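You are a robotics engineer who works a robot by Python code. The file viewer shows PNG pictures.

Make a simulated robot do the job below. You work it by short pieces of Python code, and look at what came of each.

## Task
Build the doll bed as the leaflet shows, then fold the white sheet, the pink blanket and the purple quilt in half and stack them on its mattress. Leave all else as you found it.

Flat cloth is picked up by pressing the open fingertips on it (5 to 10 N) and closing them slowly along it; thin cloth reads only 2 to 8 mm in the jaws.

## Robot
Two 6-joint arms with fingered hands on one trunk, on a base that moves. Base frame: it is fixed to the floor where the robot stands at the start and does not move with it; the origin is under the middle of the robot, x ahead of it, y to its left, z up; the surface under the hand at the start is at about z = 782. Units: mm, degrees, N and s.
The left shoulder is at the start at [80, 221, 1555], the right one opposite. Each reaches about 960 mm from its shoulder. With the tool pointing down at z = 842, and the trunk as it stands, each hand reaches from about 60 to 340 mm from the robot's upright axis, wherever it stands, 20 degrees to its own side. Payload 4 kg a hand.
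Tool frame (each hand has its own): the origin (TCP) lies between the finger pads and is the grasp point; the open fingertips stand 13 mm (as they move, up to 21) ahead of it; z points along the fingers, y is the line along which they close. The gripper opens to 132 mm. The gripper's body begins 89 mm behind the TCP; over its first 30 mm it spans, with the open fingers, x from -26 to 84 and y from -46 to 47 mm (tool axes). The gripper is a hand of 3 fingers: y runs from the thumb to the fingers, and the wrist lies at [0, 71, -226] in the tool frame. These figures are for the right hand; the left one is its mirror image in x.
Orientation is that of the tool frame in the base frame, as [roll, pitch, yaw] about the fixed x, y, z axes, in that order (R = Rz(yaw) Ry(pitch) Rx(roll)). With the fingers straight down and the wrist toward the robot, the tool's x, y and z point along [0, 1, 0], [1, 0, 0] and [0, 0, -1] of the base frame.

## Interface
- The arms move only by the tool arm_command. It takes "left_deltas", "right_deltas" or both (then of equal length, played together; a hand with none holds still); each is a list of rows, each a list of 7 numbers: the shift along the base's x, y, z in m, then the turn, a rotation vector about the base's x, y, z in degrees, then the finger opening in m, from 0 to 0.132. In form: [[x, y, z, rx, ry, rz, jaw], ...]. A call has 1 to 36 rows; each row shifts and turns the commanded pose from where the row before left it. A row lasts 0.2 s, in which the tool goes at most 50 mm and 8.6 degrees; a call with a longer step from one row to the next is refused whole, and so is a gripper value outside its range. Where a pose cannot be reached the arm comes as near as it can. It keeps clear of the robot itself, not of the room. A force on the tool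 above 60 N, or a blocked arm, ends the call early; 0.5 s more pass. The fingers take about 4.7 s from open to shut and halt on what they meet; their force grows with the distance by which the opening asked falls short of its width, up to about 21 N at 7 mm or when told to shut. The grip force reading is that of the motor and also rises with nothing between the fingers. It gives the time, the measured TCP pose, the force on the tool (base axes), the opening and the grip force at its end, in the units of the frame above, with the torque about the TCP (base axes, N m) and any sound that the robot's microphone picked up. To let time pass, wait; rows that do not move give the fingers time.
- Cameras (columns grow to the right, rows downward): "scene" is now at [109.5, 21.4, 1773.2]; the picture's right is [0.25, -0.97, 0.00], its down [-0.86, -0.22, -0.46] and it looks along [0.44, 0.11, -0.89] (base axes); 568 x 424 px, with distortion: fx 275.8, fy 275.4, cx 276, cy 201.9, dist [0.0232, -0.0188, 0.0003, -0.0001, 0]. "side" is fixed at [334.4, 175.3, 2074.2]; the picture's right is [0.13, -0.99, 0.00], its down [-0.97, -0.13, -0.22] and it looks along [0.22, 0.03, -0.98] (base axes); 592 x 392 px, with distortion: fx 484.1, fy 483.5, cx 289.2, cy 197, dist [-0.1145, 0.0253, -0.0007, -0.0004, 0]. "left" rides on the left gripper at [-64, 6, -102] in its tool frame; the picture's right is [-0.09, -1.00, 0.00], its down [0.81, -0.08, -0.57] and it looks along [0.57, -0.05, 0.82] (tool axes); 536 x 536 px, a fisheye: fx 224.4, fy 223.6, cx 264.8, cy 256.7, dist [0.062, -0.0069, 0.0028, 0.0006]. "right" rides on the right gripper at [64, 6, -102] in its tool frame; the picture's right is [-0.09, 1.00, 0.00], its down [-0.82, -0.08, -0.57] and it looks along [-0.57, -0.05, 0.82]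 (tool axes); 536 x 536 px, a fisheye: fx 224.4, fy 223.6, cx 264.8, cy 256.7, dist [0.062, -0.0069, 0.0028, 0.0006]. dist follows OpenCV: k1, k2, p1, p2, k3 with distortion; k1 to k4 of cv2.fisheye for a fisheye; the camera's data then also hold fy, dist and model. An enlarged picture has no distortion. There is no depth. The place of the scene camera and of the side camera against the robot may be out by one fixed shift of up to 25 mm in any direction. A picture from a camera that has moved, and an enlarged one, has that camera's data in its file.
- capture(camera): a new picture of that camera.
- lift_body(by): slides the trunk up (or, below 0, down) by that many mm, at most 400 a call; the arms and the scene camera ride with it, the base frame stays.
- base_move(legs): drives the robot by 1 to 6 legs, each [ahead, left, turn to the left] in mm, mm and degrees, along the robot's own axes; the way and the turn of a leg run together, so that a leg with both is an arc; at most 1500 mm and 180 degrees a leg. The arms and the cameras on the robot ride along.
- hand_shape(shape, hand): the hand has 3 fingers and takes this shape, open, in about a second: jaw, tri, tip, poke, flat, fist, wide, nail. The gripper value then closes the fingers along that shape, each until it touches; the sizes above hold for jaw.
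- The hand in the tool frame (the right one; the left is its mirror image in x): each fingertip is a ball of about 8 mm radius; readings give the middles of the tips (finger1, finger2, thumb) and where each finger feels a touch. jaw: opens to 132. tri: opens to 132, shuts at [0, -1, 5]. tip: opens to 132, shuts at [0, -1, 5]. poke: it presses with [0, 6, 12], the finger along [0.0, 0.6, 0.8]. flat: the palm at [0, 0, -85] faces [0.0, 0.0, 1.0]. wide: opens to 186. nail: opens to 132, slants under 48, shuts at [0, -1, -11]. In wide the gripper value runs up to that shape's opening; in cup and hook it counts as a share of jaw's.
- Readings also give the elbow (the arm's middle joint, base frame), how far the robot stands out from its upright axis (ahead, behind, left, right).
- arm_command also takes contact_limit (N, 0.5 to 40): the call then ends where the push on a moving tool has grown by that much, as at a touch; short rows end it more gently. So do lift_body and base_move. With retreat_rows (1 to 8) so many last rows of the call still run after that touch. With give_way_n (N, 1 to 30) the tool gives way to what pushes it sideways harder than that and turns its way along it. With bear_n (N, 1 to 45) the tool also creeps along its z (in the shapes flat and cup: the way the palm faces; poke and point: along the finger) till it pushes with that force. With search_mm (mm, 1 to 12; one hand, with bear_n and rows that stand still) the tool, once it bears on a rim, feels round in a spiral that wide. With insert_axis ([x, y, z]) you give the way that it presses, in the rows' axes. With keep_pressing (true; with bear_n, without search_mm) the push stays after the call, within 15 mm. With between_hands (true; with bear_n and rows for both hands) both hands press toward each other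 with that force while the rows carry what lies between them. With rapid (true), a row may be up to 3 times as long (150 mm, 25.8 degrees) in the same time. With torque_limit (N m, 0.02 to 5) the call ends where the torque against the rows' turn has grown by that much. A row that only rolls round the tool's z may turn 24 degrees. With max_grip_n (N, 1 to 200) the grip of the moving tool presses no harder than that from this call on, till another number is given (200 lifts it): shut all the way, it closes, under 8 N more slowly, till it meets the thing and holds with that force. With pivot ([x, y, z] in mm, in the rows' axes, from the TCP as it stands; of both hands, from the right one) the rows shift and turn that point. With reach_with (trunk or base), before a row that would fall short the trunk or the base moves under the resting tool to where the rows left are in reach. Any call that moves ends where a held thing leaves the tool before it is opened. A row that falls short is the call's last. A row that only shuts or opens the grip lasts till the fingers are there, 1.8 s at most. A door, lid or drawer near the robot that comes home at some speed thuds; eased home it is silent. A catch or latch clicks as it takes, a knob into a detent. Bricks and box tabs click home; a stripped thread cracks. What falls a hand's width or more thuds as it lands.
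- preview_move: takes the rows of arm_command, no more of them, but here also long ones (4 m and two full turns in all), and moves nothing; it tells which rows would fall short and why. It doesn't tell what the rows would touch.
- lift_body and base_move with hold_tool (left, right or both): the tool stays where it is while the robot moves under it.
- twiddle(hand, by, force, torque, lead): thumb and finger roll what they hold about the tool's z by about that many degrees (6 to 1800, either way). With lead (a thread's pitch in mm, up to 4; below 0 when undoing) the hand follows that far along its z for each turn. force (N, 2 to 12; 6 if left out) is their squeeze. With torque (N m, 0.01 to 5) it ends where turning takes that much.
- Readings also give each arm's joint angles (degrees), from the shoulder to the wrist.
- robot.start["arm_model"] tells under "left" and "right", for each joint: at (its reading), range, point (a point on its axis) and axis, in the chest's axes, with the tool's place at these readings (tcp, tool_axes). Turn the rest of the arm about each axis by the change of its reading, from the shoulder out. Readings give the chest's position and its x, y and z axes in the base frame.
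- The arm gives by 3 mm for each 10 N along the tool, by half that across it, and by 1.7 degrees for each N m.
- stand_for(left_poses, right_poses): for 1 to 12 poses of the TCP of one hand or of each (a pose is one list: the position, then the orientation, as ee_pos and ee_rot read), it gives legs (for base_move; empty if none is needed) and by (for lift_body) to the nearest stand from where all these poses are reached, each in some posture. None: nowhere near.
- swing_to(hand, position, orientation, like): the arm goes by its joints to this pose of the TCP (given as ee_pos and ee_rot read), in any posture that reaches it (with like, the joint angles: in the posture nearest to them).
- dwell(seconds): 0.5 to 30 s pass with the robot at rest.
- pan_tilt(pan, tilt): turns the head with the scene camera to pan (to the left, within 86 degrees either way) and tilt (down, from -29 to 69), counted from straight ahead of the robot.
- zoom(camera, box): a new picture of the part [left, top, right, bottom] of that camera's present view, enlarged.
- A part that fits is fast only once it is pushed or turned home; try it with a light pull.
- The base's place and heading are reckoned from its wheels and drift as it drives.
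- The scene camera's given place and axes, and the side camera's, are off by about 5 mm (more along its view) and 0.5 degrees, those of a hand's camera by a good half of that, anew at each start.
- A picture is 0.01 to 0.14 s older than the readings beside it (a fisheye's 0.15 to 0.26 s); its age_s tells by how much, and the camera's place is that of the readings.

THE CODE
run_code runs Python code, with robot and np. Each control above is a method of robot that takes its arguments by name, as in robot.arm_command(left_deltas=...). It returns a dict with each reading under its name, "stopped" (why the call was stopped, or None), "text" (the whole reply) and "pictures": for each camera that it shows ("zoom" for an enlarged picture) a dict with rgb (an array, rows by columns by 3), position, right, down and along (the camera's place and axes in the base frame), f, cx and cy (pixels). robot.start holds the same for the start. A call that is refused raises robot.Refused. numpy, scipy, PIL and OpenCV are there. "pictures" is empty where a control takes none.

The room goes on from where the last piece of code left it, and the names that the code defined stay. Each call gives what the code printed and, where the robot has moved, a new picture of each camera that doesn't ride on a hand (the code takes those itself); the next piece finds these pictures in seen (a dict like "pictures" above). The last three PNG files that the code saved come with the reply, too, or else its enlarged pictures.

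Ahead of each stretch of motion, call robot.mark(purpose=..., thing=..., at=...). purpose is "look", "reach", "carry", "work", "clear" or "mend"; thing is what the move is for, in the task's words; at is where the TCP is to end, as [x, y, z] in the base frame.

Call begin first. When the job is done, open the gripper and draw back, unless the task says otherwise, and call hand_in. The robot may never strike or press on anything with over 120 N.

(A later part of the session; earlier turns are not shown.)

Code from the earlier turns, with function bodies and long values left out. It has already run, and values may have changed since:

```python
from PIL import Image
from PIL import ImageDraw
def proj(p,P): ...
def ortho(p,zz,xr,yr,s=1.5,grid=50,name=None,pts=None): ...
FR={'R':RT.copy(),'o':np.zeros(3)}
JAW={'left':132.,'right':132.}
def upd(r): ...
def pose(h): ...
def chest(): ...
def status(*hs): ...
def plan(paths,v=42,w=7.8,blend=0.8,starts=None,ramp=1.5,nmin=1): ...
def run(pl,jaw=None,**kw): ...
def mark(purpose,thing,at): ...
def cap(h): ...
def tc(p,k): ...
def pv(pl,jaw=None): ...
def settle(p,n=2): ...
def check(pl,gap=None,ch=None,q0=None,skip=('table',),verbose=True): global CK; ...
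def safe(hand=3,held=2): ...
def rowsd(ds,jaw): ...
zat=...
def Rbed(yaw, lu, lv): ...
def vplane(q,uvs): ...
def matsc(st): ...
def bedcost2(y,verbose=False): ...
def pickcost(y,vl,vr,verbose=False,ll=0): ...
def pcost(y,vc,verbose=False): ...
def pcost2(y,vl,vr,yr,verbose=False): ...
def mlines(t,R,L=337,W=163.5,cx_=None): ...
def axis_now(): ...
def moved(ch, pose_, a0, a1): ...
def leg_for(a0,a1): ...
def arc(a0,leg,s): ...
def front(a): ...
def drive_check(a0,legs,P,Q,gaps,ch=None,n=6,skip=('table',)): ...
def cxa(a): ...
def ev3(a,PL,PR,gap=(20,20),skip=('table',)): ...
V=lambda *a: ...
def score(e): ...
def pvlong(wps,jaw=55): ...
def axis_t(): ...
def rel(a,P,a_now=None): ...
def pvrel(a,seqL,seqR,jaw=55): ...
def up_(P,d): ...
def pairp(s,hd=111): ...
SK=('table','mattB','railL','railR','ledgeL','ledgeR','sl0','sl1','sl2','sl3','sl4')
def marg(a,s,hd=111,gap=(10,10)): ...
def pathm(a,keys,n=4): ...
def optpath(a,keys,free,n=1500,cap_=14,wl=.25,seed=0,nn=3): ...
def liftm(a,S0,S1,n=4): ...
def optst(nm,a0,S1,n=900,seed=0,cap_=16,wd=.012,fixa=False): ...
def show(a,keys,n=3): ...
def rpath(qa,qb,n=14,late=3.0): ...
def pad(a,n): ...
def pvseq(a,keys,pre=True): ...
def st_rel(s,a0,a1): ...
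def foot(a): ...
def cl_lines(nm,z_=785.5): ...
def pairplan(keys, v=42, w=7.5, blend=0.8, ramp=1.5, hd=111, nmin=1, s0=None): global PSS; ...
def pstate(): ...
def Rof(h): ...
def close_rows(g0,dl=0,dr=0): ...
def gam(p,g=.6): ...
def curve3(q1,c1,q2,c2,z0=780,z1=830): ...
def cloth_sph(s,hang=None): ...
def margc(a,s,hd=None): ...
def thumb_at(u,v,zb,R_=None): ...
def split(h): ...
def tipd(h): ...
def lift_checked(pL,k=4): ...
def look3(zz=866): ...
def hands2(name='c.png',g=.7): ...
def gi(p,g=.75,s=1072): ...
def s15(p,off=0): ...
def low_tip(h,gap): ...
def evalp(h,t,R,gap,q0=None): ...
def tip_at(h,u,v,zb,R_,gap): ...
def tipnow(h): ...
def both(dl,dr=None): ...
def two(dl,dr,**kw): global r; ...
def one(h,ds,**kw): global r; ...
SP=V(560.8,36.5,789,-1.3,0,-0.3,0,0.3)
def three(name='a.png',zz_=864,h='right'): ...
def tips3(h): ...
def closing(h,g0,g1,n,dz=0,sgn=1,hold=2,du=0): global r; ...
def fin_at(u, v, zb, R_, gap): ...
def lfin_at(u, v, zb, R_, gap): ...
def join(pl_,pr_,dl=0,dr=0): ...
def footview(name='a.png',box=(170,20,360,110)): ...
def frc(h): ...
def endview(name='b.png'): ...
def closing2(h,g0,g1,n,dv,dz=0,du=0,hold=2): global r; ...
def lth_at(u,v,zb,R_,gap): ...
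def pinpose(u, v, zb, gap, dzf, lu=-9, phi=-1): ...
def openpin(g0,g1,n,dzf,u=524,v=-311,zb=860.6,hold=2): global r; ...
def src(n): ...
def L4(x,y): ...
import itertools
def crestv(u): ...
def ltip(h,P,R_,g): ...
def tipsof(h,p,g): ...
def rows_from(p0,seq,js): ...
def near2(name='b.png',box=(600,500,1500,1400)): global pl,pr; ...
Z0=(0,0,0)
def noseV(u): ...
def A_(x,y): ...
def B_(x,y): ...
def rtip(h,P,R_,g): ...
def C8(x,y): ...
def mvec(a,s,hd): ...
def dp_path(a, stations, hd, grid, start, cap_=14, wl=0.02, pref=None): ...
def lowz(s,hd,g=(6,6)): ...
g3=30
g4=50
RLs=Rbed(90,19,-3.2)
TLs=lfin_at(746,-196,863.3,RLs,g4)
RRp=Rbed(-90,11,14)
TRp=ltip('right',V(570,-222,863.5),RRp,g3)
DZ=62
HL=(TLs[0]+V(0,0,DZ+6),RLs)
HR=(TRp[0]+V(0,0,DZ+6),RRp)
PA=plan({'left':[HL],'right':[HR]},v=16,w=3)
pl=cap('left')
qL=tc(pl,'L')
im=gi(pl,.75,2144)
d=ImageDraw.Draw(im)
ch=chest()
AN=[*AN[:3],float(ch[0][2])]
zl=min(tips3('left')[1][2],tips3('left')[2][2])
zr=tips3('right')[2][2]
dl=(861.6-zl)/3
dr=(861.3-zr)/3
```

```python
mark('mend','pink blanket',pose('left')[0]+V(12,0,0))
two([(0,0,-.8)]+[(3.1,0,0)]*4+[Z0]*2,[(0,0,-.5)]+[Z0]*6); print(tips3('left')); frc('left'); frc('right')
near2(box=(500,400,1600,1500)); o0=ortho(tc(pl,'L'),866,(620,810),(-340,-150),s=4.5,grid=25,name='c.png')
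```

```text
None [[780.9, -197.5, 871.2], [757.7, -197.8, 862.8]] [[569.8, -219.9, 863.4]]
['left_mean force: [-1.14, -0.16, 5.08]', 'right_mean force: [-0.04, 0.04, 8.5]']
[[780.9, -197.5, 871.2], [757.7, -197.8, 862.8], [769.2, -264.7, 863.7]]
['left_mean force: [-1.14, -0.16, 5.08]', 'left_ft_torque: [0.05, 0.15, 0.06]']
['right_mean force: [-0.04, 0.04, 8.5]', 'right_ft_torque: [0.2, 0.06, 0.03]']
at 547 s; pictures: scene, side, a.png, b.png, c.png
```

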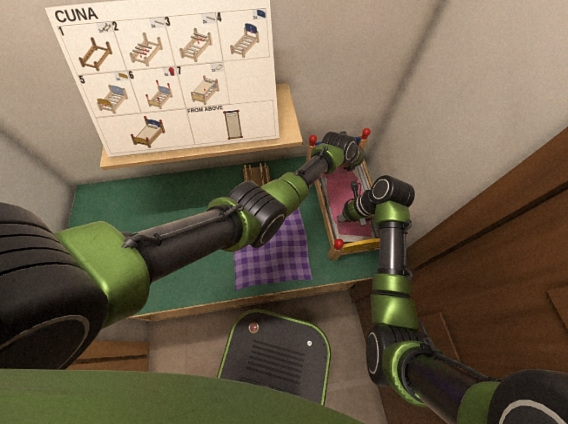

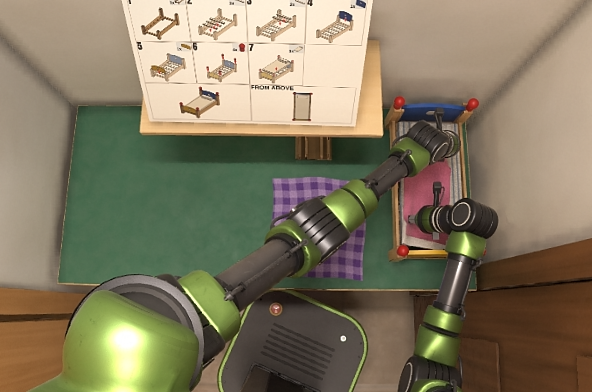

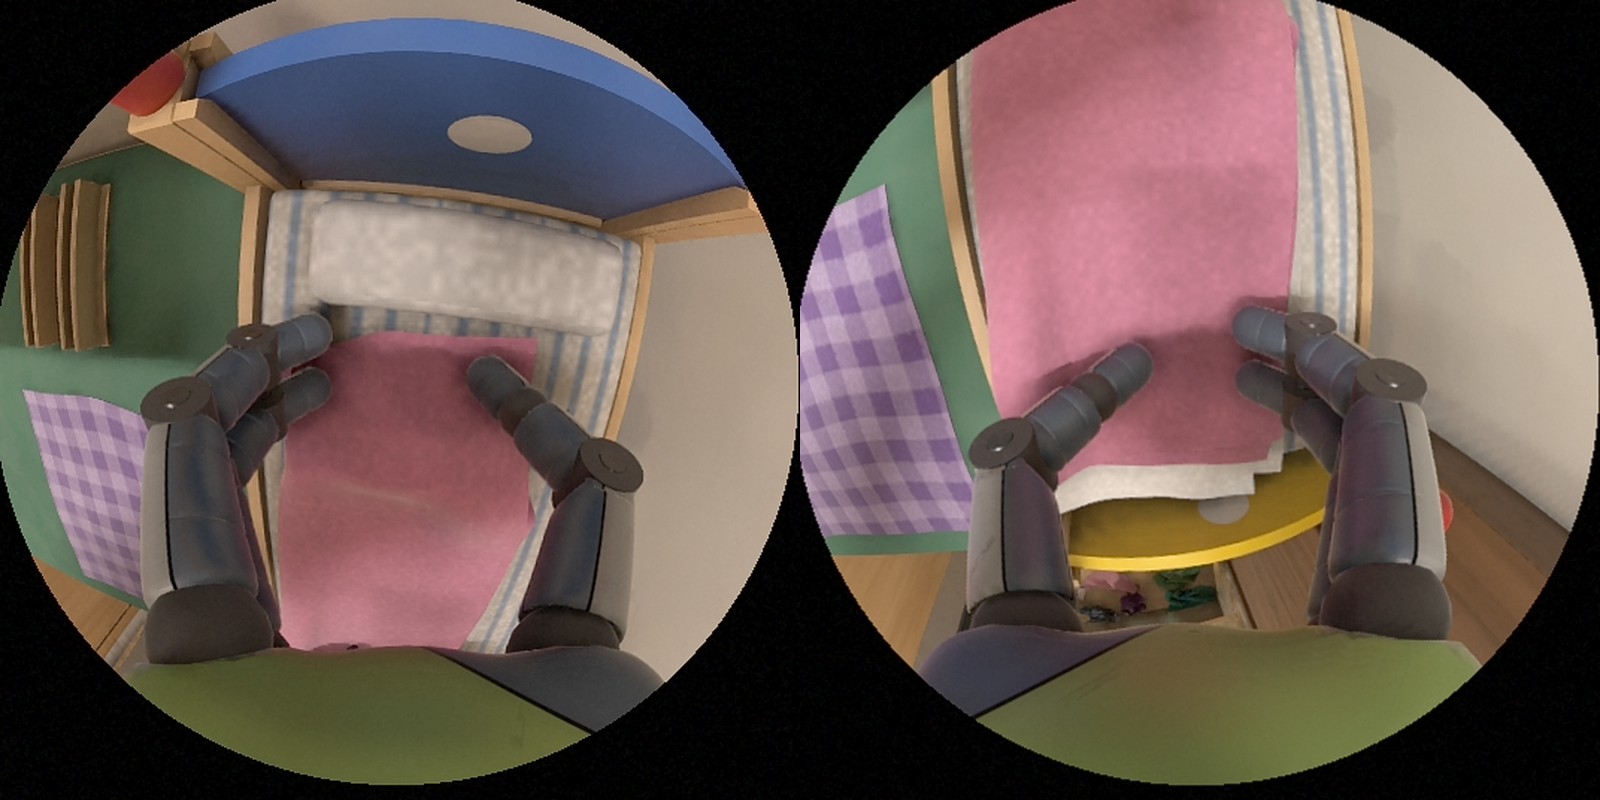

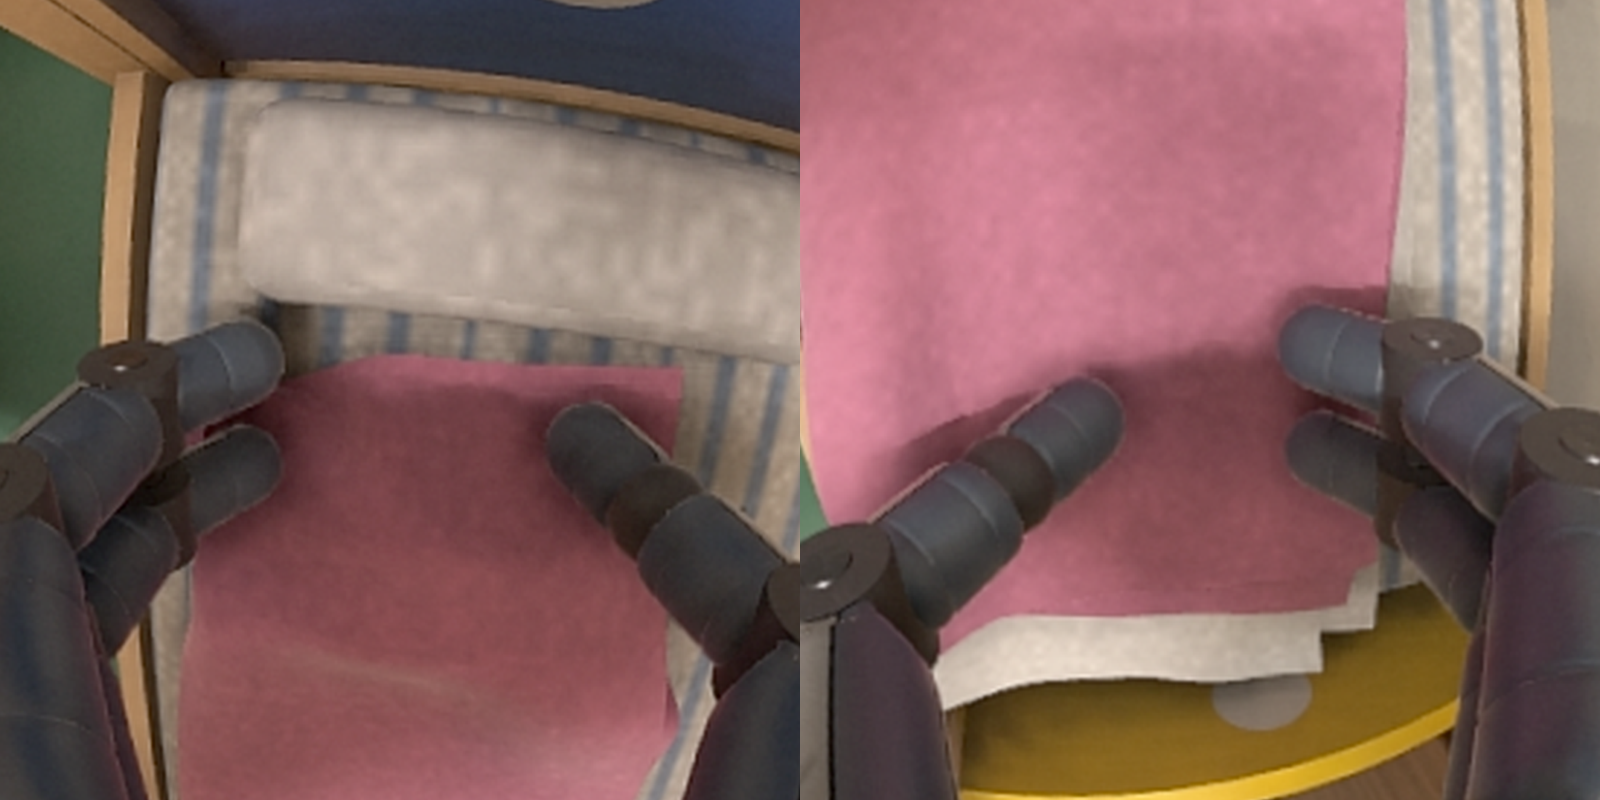

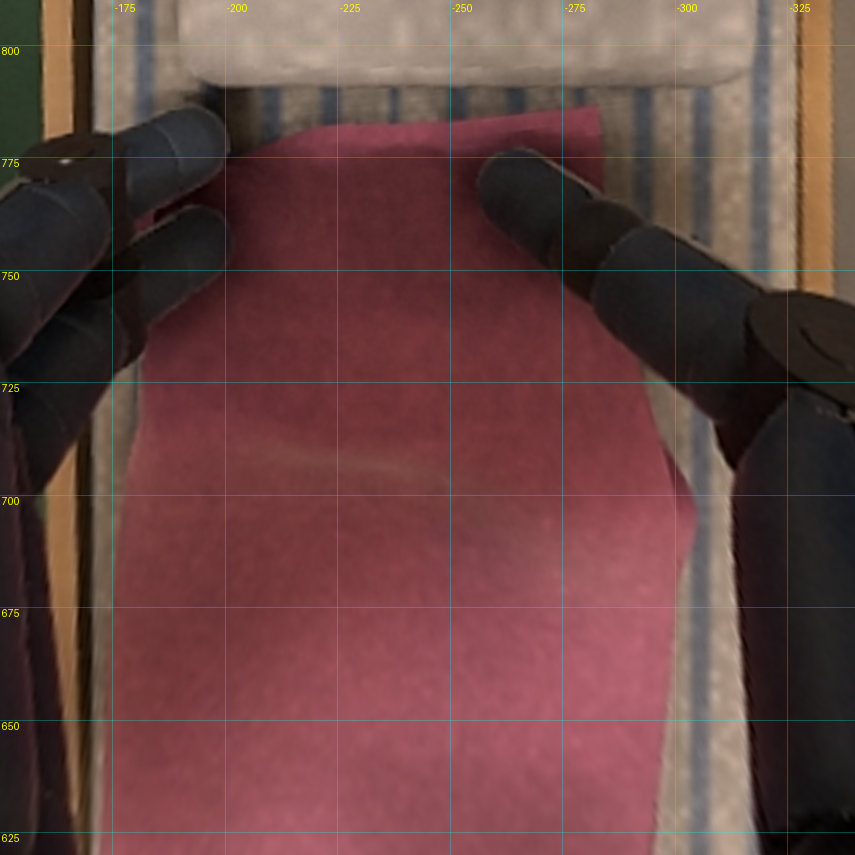

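```python
print(SP)
HDm=103; HANG=108
for zc_ in (1474,1500):
  print(zc_)
  for cv_,z_,lvLs in ((-102,985,(45,55,62)),(-146,988,(45,55,62)),(-200,988,(10,25,45,58)),(-250,985,(8,25,45,58)),(-305,978,(8,20,35,50)),(-285,942,(4,12,45)),(-255,915,(2,10,45)),(-212,882,(0,8,42))):
    o=[]
    for lvL in lvLs:
        best=(-99,)
        for luL,luR,lvR in itertools.product((4,12,20,28),(4,12,20),(15,28,42)):
            v_=mvec([*AN[:3],zc_],V(640 if cv_>-210 and z_>950 else 636,cv_,z_,2,luL,lvL,luR,lvR),HDm)
            if v_ is not None: best=max(best,(round(min(v_.min(),14)-.15*luL-.1*luR-.03*lvR,1),round(v_.min()),luL,luR,lvR))
        o.append((lvL,best[1:]))
    print('  ',cv_,z_,o)
```

```text
[560.8  36.5 789.   -1.3   0.   -0.3   0.    0.3]
1474
   -102 985 [(45, (9, 28, 12, 15)), (55, (17, 28, 20, 15)), (62, (15, 4, 20, 15))]
   -146 988 [(45, (7, 28, 12, 15)), (55, (14, 28, 20, 15)), (62, (14, 4, 20, 15))]
   -200 988 [(10, (10, 28, 20, 28)), (25, (6, 28, 12, 28)), (45, (11, 28, 20, 28)), (58, (13, 20, 20, 28))]
   -250 985 [(8, (14, 12, 20, 42)), (25, (9, 28, 12, 42)), (45, (15, 28, 20, 42)), (58, (15, 20, 20, 42))]
   -305 978 [(8, (18, 4, 20, 42)), (20, (18, 20, 20, 42)), (35, (18, 28, 20, 42)), (50, (18, 28, 20, 42))]
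   -285 942 [(4, (16, 4, 12, 42)), (12, (18, 20, 12, 42)), (45, (13, 20, 12, 42))]
   -255 915 [(2, (16, 20, 12, 28)), (10, (14, 20, 12, 28)), (45, (15, 4, 4, 42))]
   -212 882 [(0, (12, 20, 4, 15)), (8, (10, 28, 4, 28)), (42, (13, 4, 4, 15))]
1500
   -102 985 [(45, (8, 28, 4, 15)), (55, (14, 28, 12, 15)), (62, (14, 4, 12, 15))]
   -146 988 [(45, (7, 28, 12, 15)), (55, (16, 28, 20, 15)), (62, (14, 4, 20, 15))]
   -200 988 [(10, (10, 28, 12, 28)), (25, (6, 28, 12, 15)), (45, (11, 28, 12, 28)), (58, (13, 20, 20, 15))]
   -250 985 [(8, (15, 12, 12, 42)), (25, (9, 28, 4, 42)), (45, (14, 28, 12, 42)), (58, (15, 20, 12, 42))]
   -305 978 [(8, (16, 4, 12, 42)), (20, (16, 20, 12, 42)), (35, (14, 28, 12, 42)), (50, (16, 28, 12, 42))]
   -285 942 [(4, (16, 4, 4, 42)), (12, (15, 20, 12, 28)), (45, (13, 20, 4, 42))]
   -255 915 [(2, (13, 12, 4, 28)), (10, (14, 20, 4, 28)), (45, (15, 12, 4, 28))]
   -212 882 [(0, (12, 20, 4, 15)), (8, (10, 28, 4, 28)), (42, (15, 4, 4, 15))]
at 547 s; pictures: none, as the robot has not moved
```

```python
(tl,Rl),(tr,Rr)=pose('left'),pose('right')
SP0=V(558.5,46.5,789,-1.3,0,0,0,0); HP=pairp(SP0+V(-8,0,45,0,4,0,0,0),106.5)
up={'left':[(tl+V(0,0,dz),Rl) for dz in (4,11,22)],'right':[(tr+V(0,0,dz),Rr) for dz in (5,13,26)]}
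pl_=plan({'left':[(V(745,-222,918),Rbed(90,21,-2)),(V(672,-150,925),Rbed(90,20,4)),(V(648,-40,895),Rbed(89,14,3)),HP[0]]},v=38,w=5,starts={'left':up['left'][-1]},ramp=1)
pr_=plan({'right':[(V(566,-225,935),Rbed(-90,13,12)),(V(545,-120,955),Rbed(-90,13,6)),(V(470,-10,905),Rbed(-91,6,2)),HP[1]]},v=42,w=5,starts={'right':up['right'][-1]},ramp=1)
n=max(len(pl_['left']),len(pr_['right'])); print(len(pl_['left']),len(pr_['right']))
PA={'left':up['left']+pl_['left']+[pl_['left'][-1]]*(n-len(pl_['left'])),'right':up['right']+pr_['right']+[pr_['right'][-1]]*(n-len(pr_['right']))}
check(PA,76,skip=SK+('pillowB',)); print(safe(10),pv(PA,{'left':76,'right':76}))
```

```text
11 10
left 14 rows; joint margin (24, 10, 1) arm (19.2, 'shelf12', 5) hand (45.6, 'shelf8', 5) held (999,) dq 14 q end [ -2.  -1.  92.  37. -73. 106.]
right 14 rows; joint margin (13, 4, 4) arm (93.7, 'rdoor13', 0) hand (9.3, 'kNL17', 7) held (999,) dq 6 q end [-43.  -7.  99.  38. -77. 108.]
  arm to arm (-13, 6, 23, 20)
left hand would fall short: row 6, 7 (row 6: the arm would meet the other arm; short by 13.0 mm and 1.0 degrees; another posture of the arm reaches the last pose; with reach_with the robot looks for a place from which the rows are in reach)
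left fingertips at the last pose, as now bent (base frame): [[661.0, 159.0, 835.0], [638.0, 156.0, 834.0], [656.0, 91.0, 836.0]]
right fingertips at the last pose, as now bent (base frame): [[455.0, 81.0, 834.0], [431.0, 79.0, 834.0], [438.0, 127.0, 835.0]]
False False
at 547 s; pictures: scene, side
```

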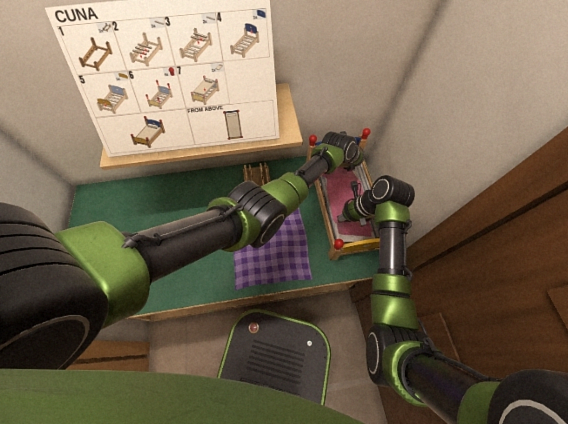

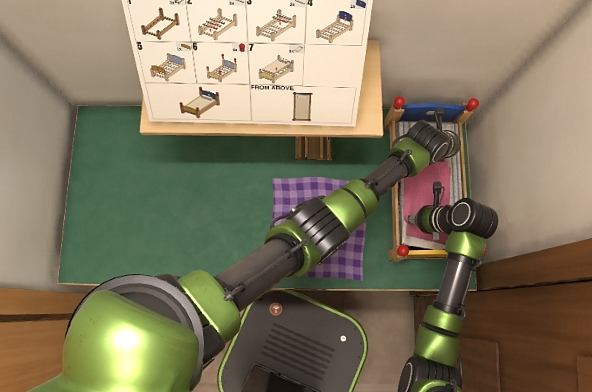

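```python
pr_=plan({'right':[(V(552,-236,945),Rbed(-90,16,14)),(V(490,-190,985),Rbed(-90,17,12)),(V(455,-80,965),Rbed(-90,12,6)),(V(448,10,890),Rbed(-91,4,2)),HP[1]]},v=46,w=5,starts={'right':up['right'][-1]},ramp=1)
pl_=plan({'left':[(V(752,-224,915),Rbed(90,21,-2)),(V(678,-150,925),Rbed(90,21,4)),(V(650,-40,895),Rbed(89,14,3)),HP[0]]},v=36,w=5,starts={'left':up['left'][-1]},ramp=1.5)
n=max(len(pl_['left']),len(pr_['right'])); print(len(pl_['left']),len(pr_['right']))
PA={'left':up['left']+pl_['left']+[pl_['left'][-1]]*(n-len(pl_['left'])),'right':up['right']+pr_['right']+[pr_['right'][-1]]*(n-len(pr_['right']))}
check(PA,76,skip=SK+('pillowB',)); print(safe(12))
jw={'left':[50,50,50]+[76]*n,'right':[30,30,30]+[76]*n}
if safe(12) and pv(PA,jw):
    mark('reach','purple quilt',HP[1][0]); r=run(settle(PA,1),jaw={h:j+[76] for h,j in jw.items()}); status('left','right'); print(tips3('left'),tips3('right'))
    T10=three('a.png',865)
    pl,pr=hands2('b.png')
    o0=ortho(tc(pl,'L'),785.5,(400,720),(-100,200),s=2.6,grid=25); o1=ortho(tc(pr,'R'),785.5,(400,720),(-100,200),s=2.6,grid=25)
    W=Image.new('RGB',(o0.width*2,o0.height)); W.paste(o0,(0,0)); W.paste(o1,(o0.width,0)); W.save('c.png')
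```

```text
12 11
left 15 rows; joint margin (24, 11, 1) arm (14.8, 'shelf12', 5) hand (43.2, 'shelf8', 6) held (999,) dq 13 q end [ -2.  -1.  92.  37. -73. 106.]
right 15 rows; joint margin (10, 5, 4) arm (91.0, 'rdoor13', 3) hand (22.6, 'kNL23', 5) held (999,) dq 9 q end [-43.  -7.  99.  38. -77. 108.]
  arm to arm (43, 7, 13, 20)
True
["left joints allow a turn about the tool's z of: [70.0, -50.0]", "right joints allow a turn about the tool's z of: [50.0, -60.0]", 'stops so far: 1']
t 551.3 stopped None
left [657.   44.7 839.6] yaw 88.6 zax [ 0.071 -0.009 -0.997] F [0.6 0.2 0.5] gap 74.7 grip 0.0 q [ -2.  -2.  92.  37. -73. 106.]
right [444.   49.3 839. ] yaw -91.2 zax [ 0.002 -0.007 -1.   ] F [-0.3 -0.5  0.7] gap 76.9 grip 0.0 q [-44.  -8.  99.  37. -76. 108.]
[[670.5, 88.8, 827.2], [646.1, 89.8, 824.0], [656.4, -1.8, 827.9]] [[454.6, 3.1, 826.1], [430.5, 4.1, 826.2], [445.1, 96.6, 826.4]]
at 551 s; pictures: scene, side, a.png, b.png, c.png
```

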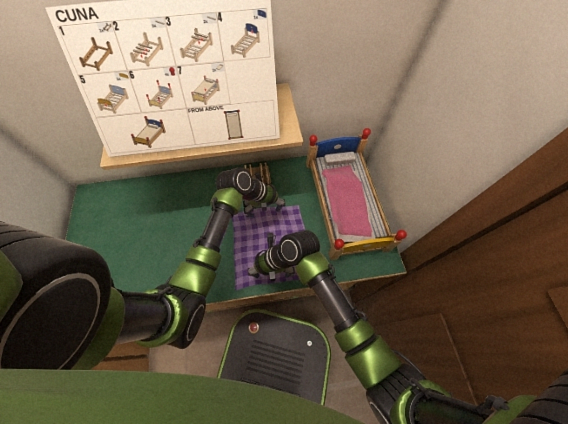

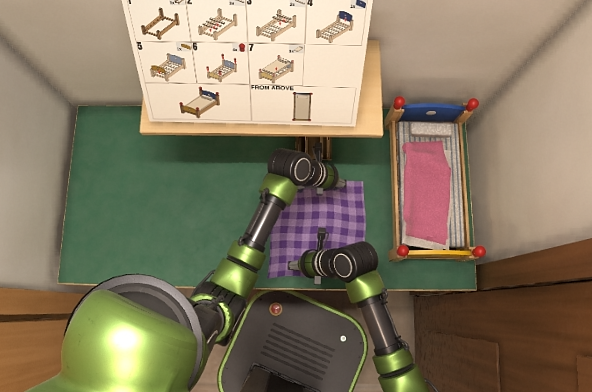

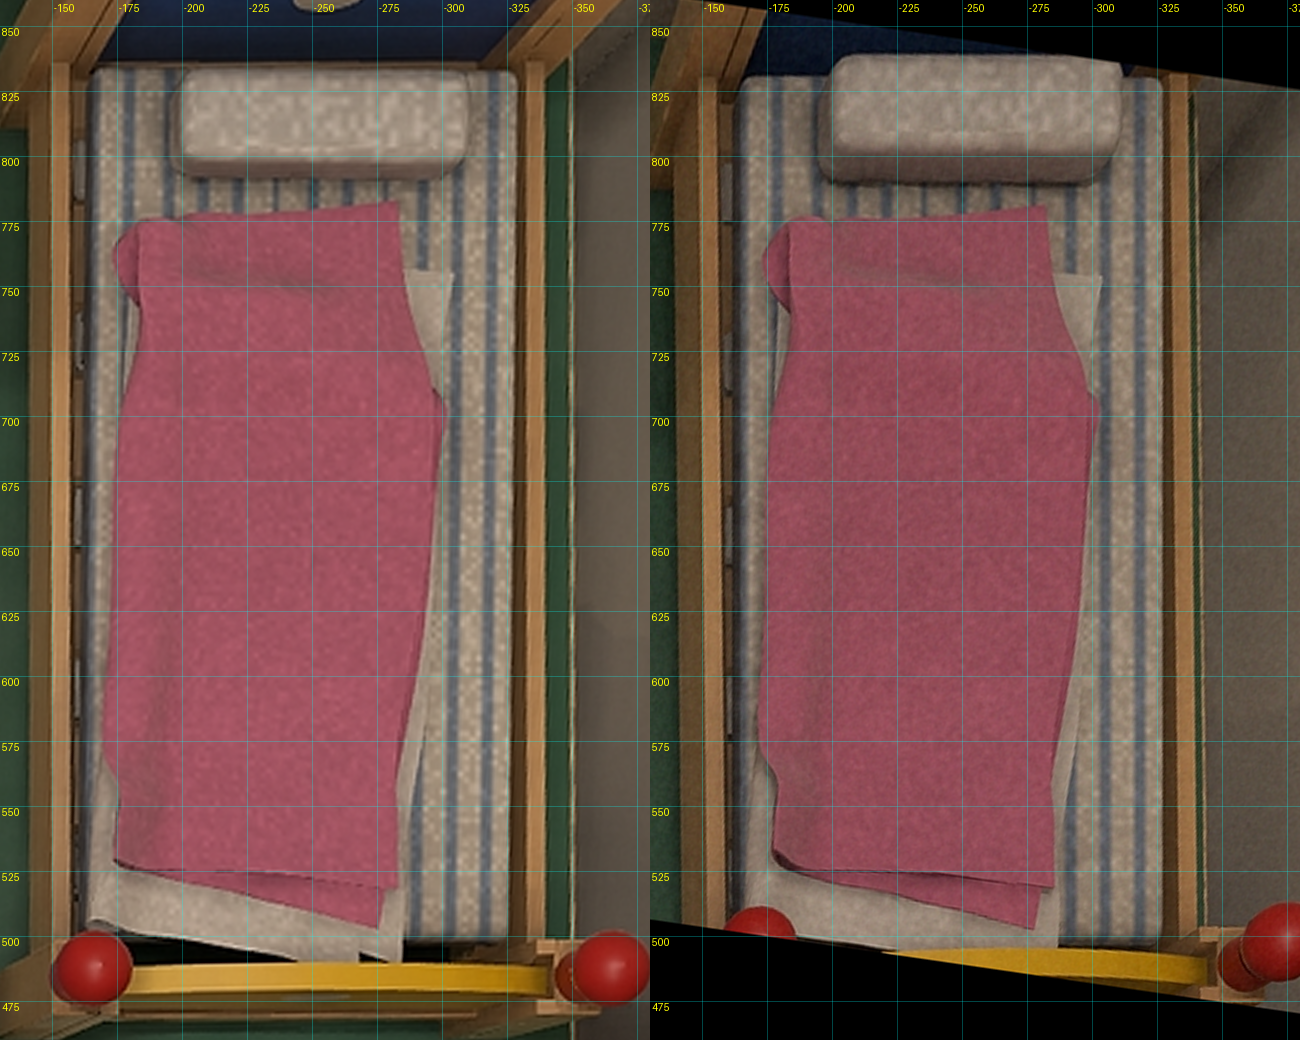

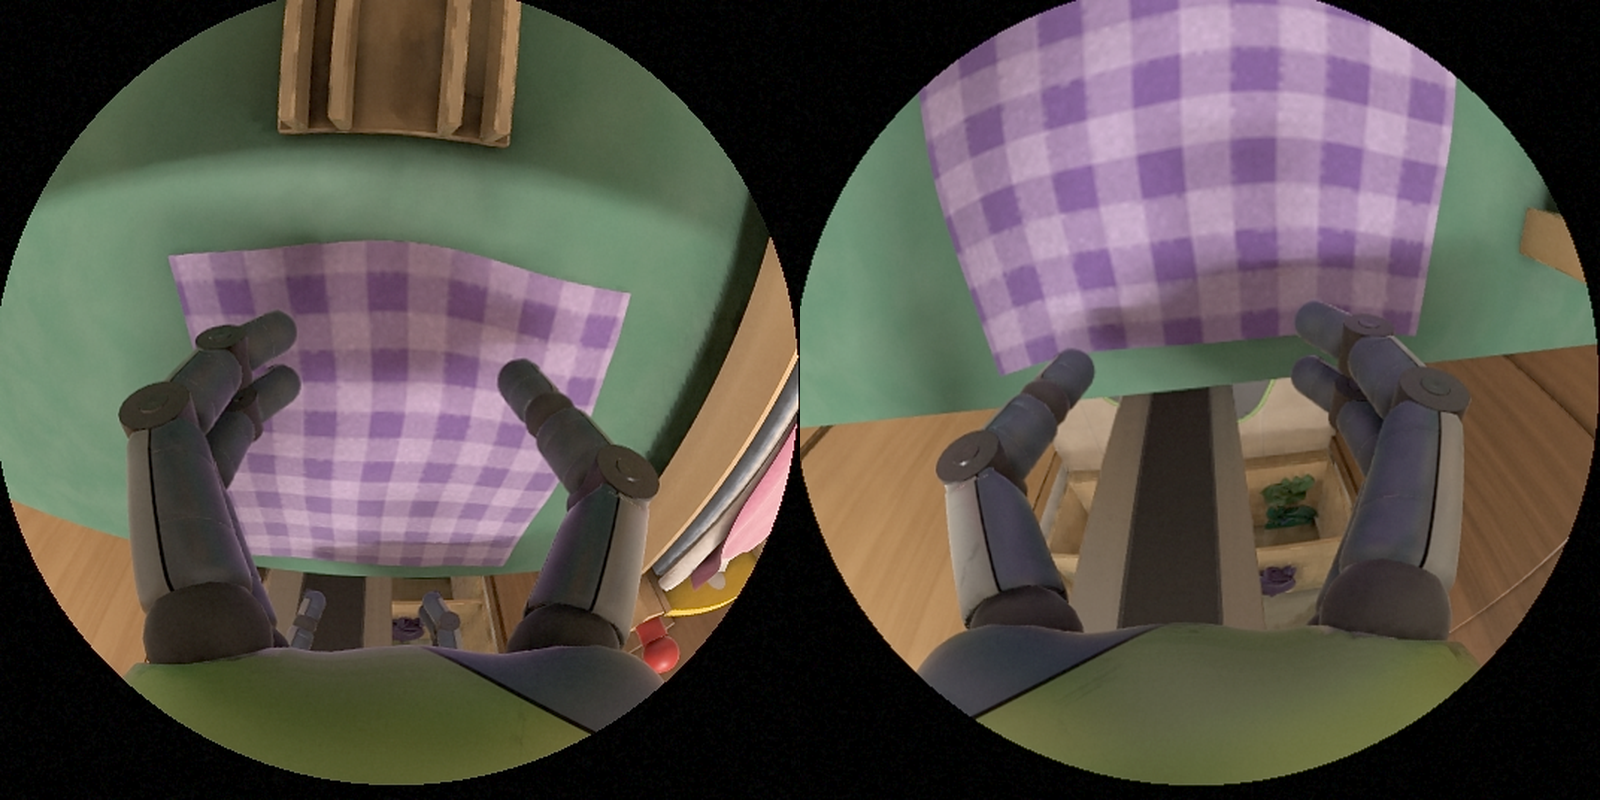

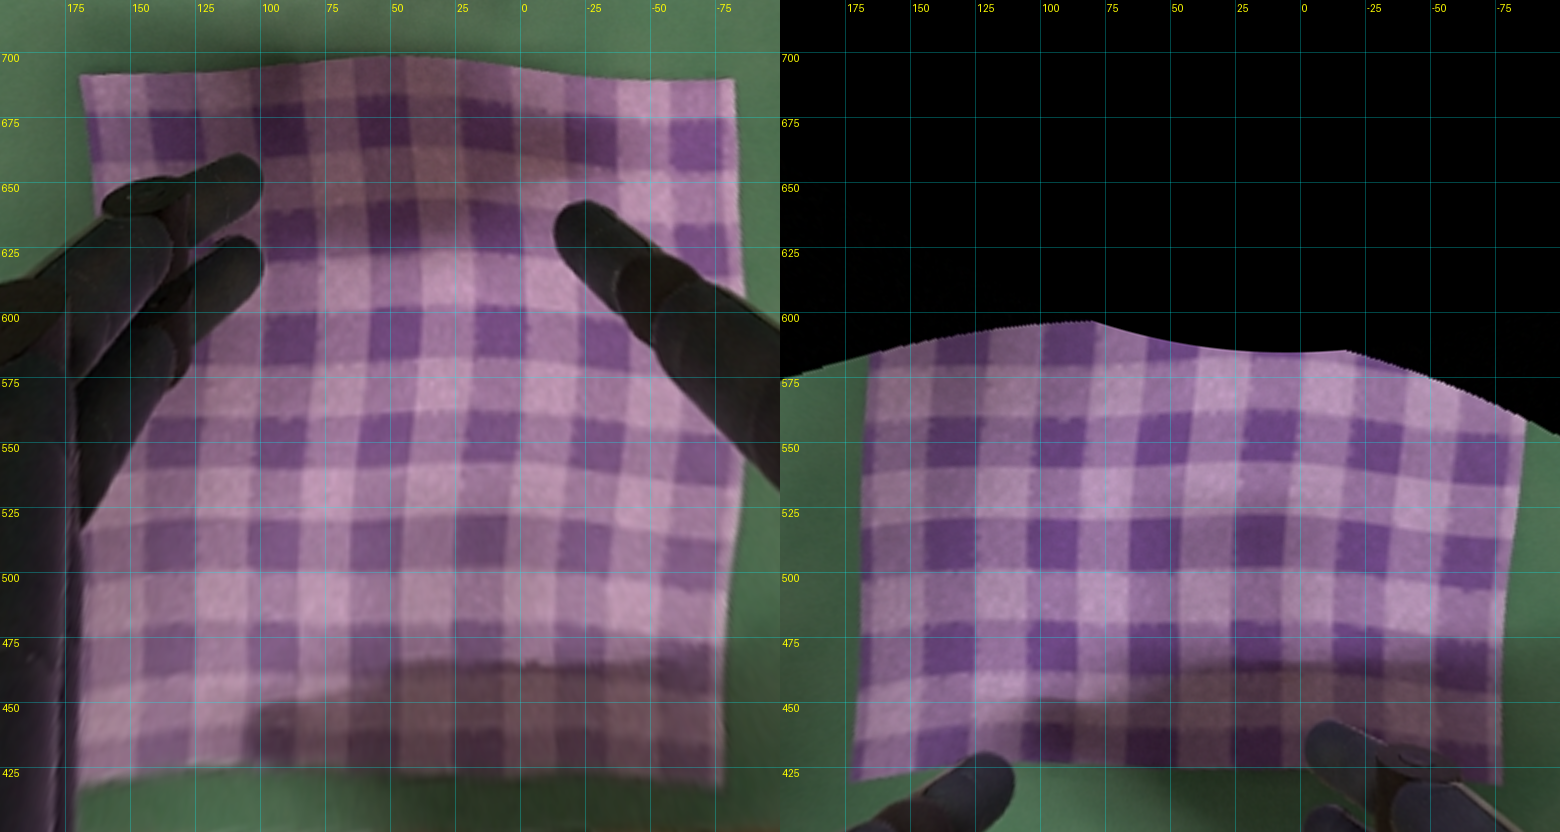

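```python
print([l for l in r['text'].split('\n') if 'torque' in l])
SPq=V(560.5,44,789,-1.35,0,-.6,0,.8); hq=105.5
Pq=pairp(SPq+V(0,0,5,0,0,0,0,0),hq)
p=plan({'left':[(Pq[0][0]+V(-2,0,16),Rbed(88.7,1,-.6)),Pq[0]],'right':[(Pq[1][0]+V(-2,0,16),Pq[1][1]),Pq[1]]},v=14,w=3)
check(p,76,skip=SK); print(safe(10))
mark('reach','purple quilt',Pq[1][0]); r=run(p); print(tips3('left'),tips3('right'))
ds=[(0,0,-2),(0,0,-1)]+[Z0]*5
r=upd(robot.arm_command(left_deltas=rowsd(ds,76),right_deltas=rowsd(ds,76),bear_n=9,keep_pressing=True)); status('left','right'); print(tips3('left'),tips3('right'))
print([l for l in r['text'].split('\n') if 'torque' in l or 'mean force' in l or 'touch' in l or 'pressing' in l])
def quilt(name='c.png'):
    global pl,pr
    pl,pr=hands2('b.png'); a=zat('side',V(560,45,786),90); b=zat('scene',V(560,45,786),58)
    os_=[ortho(q,785.5,(400,720),(-100,200),s=2.5,grid=25) for q in (tc(pl,'L'),tc(pr,'R'),tc(a,'S'),tc(b,'C'))]
    W=Image.new('RGB',(os_[0].width*2,os_[0].height*2)); [W.paste(o,((i%2)*o.width,(i//2)*o.height)) for i,o in enumerate(os_)]; W.save(name)
quilt()
```

```text
['left_ft_torque: [-0.03, 0.1, -0.02]', 'right_ft_torque: [0.08, -0.04, 0.0]']
left 5 rows; joint margin (25, 0, 1) arm (31.5, 'shelf13', 0) hand (57.0, 'rackB19', 4) held (999,) dq 3 q end [ -1.   4.  80.  38. -71. 103.]
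right 5 rows; joint margin (18, 0, 1) arm (96.8, 'kNL13', 4) hand (120.2, 'kNL8', 4) held (999,) dq 2 q end [-43.  -5.  90.  38. -72. 104.]
  arm to arm (69, 0, 43, 20)
True
["left joints allow a turn about the tool's z of: [90.0, -50.0]", "right joints allow a turn about the tool's z of: [50.0, -80.0]", 'stops so far: 1']
[[679.5, 86.2, 790.0], [655.0, 87.2, 788.6], [665.5, -4.4, 789.7]] [[466.0, -0.3, 789.2], [442.0, 0.7, 789.4], [456.6, 93.2, 789.0]]
t 554.3 stopped None
left [666.1  41.1 796.8] yaw 88.7 zax [ 0.002  0.005 -1.   ] F [-0.8  3.2  9.9] gap 75.3 grip 0.1 q [ -1.   4.  79.  39. -70. 103.]
right [455.4  46.5 796.3] yaw -91.3 zax [-0.    -0.017 -1.   ] F [-1.3 -0.4  8.6] gap 75.0 grip 0.0 q [-43.  -5.  89.  38. -72. 103.]
[[679.3, 87.4, 784.4], [655.5, 87.4, 783.8], [665.1, -5.1, 785.0]] [[466.7, -0.3, 783.9], [441.7, 0.3, 784.1], [456.8, 93.3, 783.6]]
['left_mean force: [-1.09, 2.03, 10.71]', 'left_still pressing with: 9', 'left_ft_torque: [-0.23, 0.08, -0.01]', 'right_mean force: [-0.86, -0.93, 10.46]', 'right_still pressing with: 9', 'right_ft_torque: [-0.16, -0.05, -0.02]', 'right_touch: [-, -, [0.0, -51.1, 13.9]]']
at 554 s; pictures: scene, side, b.png, c.png
```

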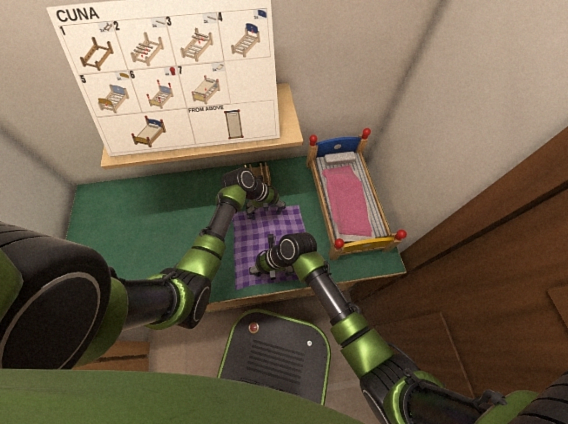

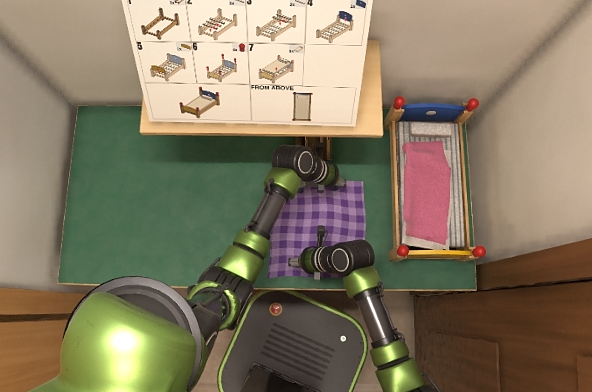

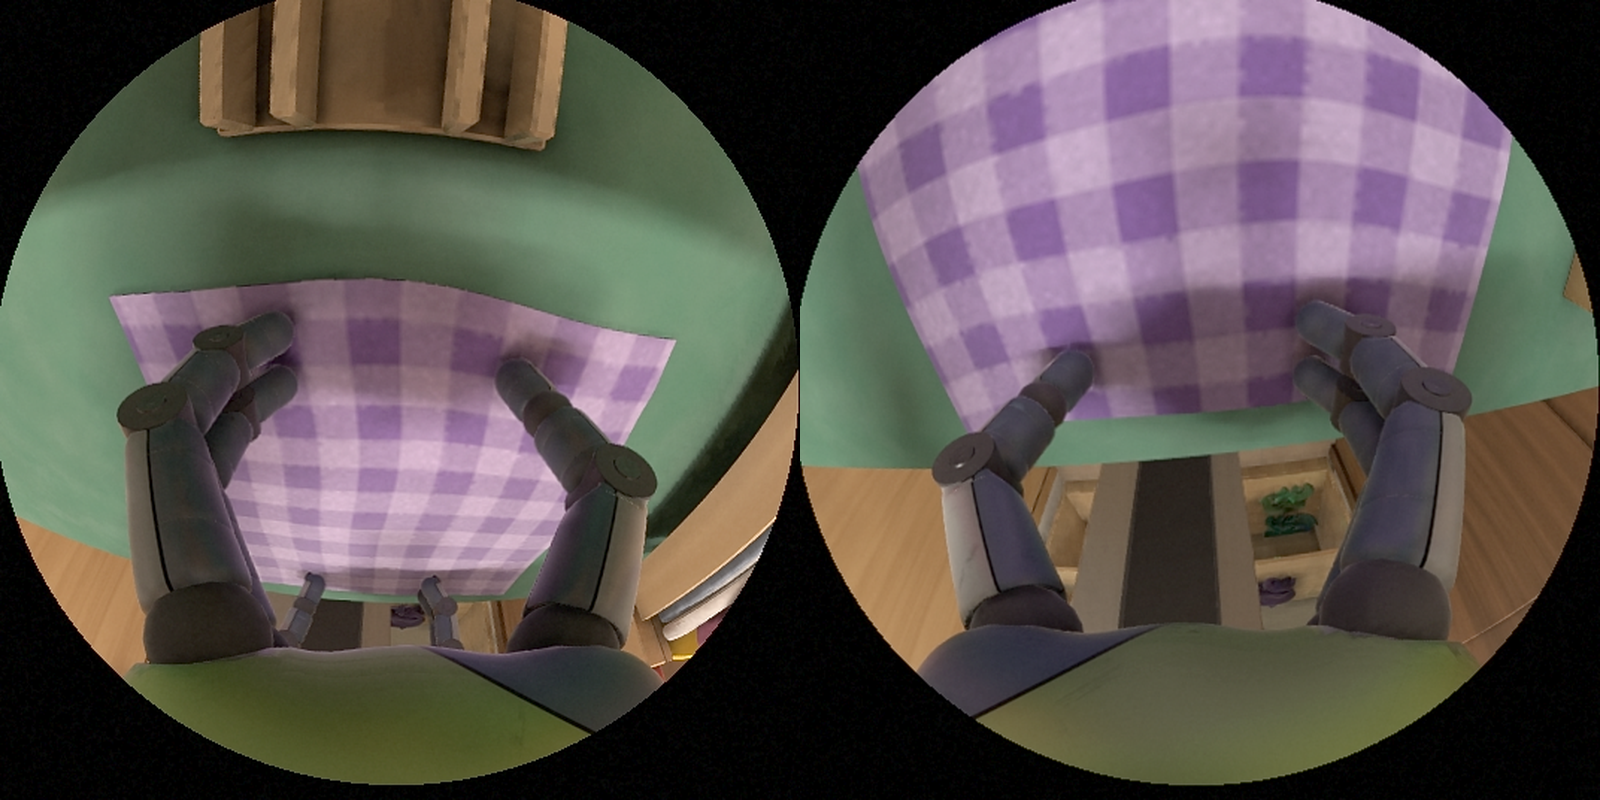

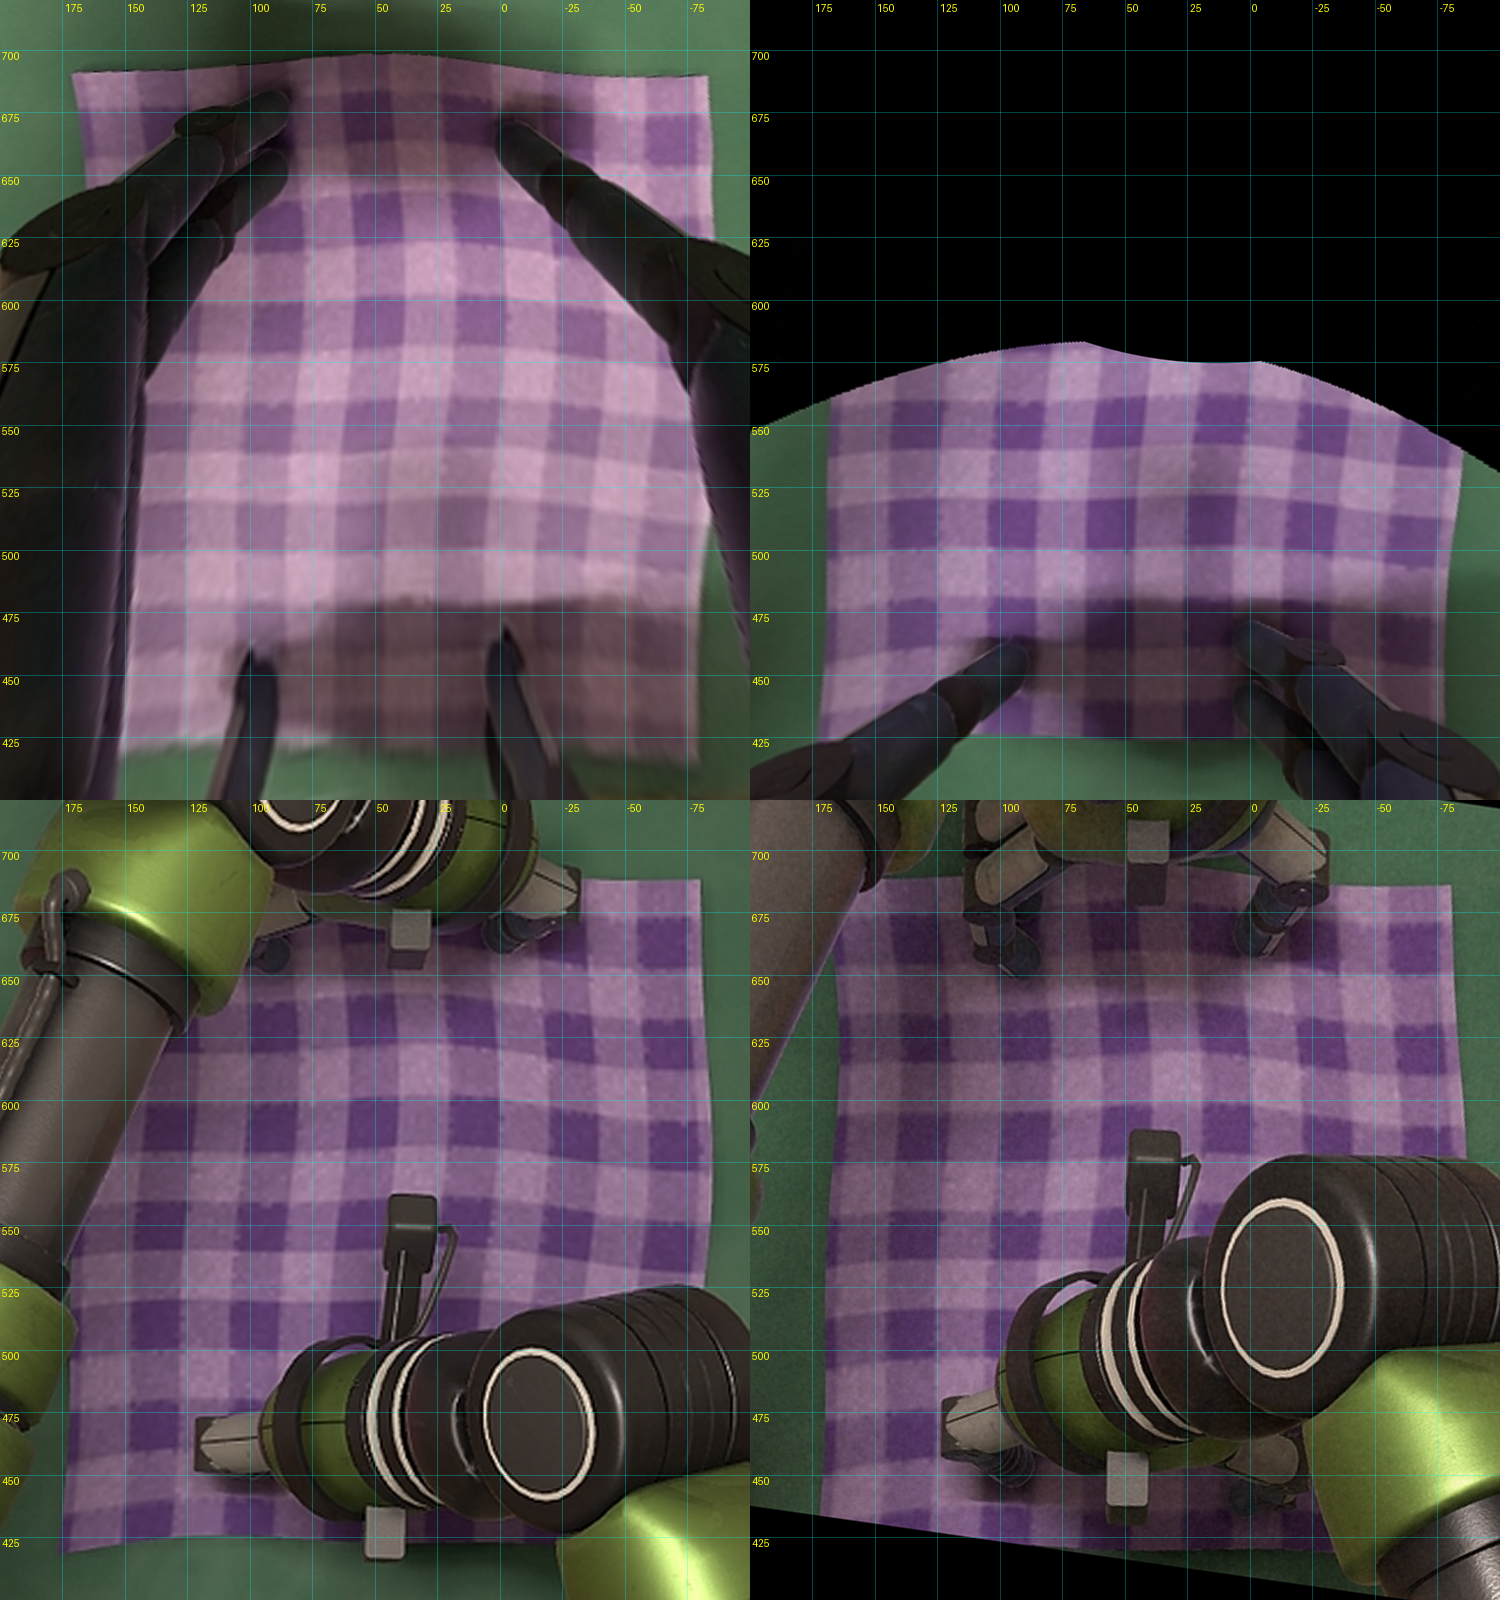

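```python
mark('work','purple quilt',Pq[1][0])
rx=[float(x) for x in FR['R']@V(-.3,0,0)]
rows=[[0,0,0,*rx,.076],[0,0,0,0,0,0,.040],[0,0,0,0,0,0,.040]]
r=upd(robot.arm_command(left_deltas=rows,right_deltas=rows,bear_n=9,keep_pressing=True)); JAW['left']=JAW['right']=40
status('left','right'); print(tips3('left'),tips3('right'))
print([l for l in r['text'].split('\n') if 'torque' in l or 'mean force' in l or 'touch' in l or 'pressing' in l]); quilt()
```

```text
t 557.1 stopped None
left [666.4  41.4 795.5] yaw 88.7 zax [ 0.004  0.014 -1.   ] F [-0.6  2.6 10. ] gap 19.2 grip 0.0 q [ -1.   4.  79.  38. -70. 103.]
right [454.9  46.8 794.8] yaw -91.3 zax [-0.    -0.016 -1.   ] F [-2.5 -2.3 12.6] gap 20.5 grip 0.5 q [-43.  -5.  89.  38. -71. 103.]
[[678.6, 56.4, 783.3], [654.4, 55.6, 783.4], [666.4, 27.2, 784.6]] [[466.0, 31.5, 784.3], [442.0, 32.8, 784.2], [455.1, 58.9, 785.0]]
['left_mean force: [-0.91, 2.26, 10.85]', 'left_still pressing with: 9', 'left_ft_torque: [0.02, 0.01, 0.01]', 'right_mean force: [-2.03, -2.74, 11.84]', 'right_still pressing with: 9', 'right_ft_torque: [0.07, 0.05, 0.01]']
at 557 s; pictures: scene, side, b.png, c.png
```

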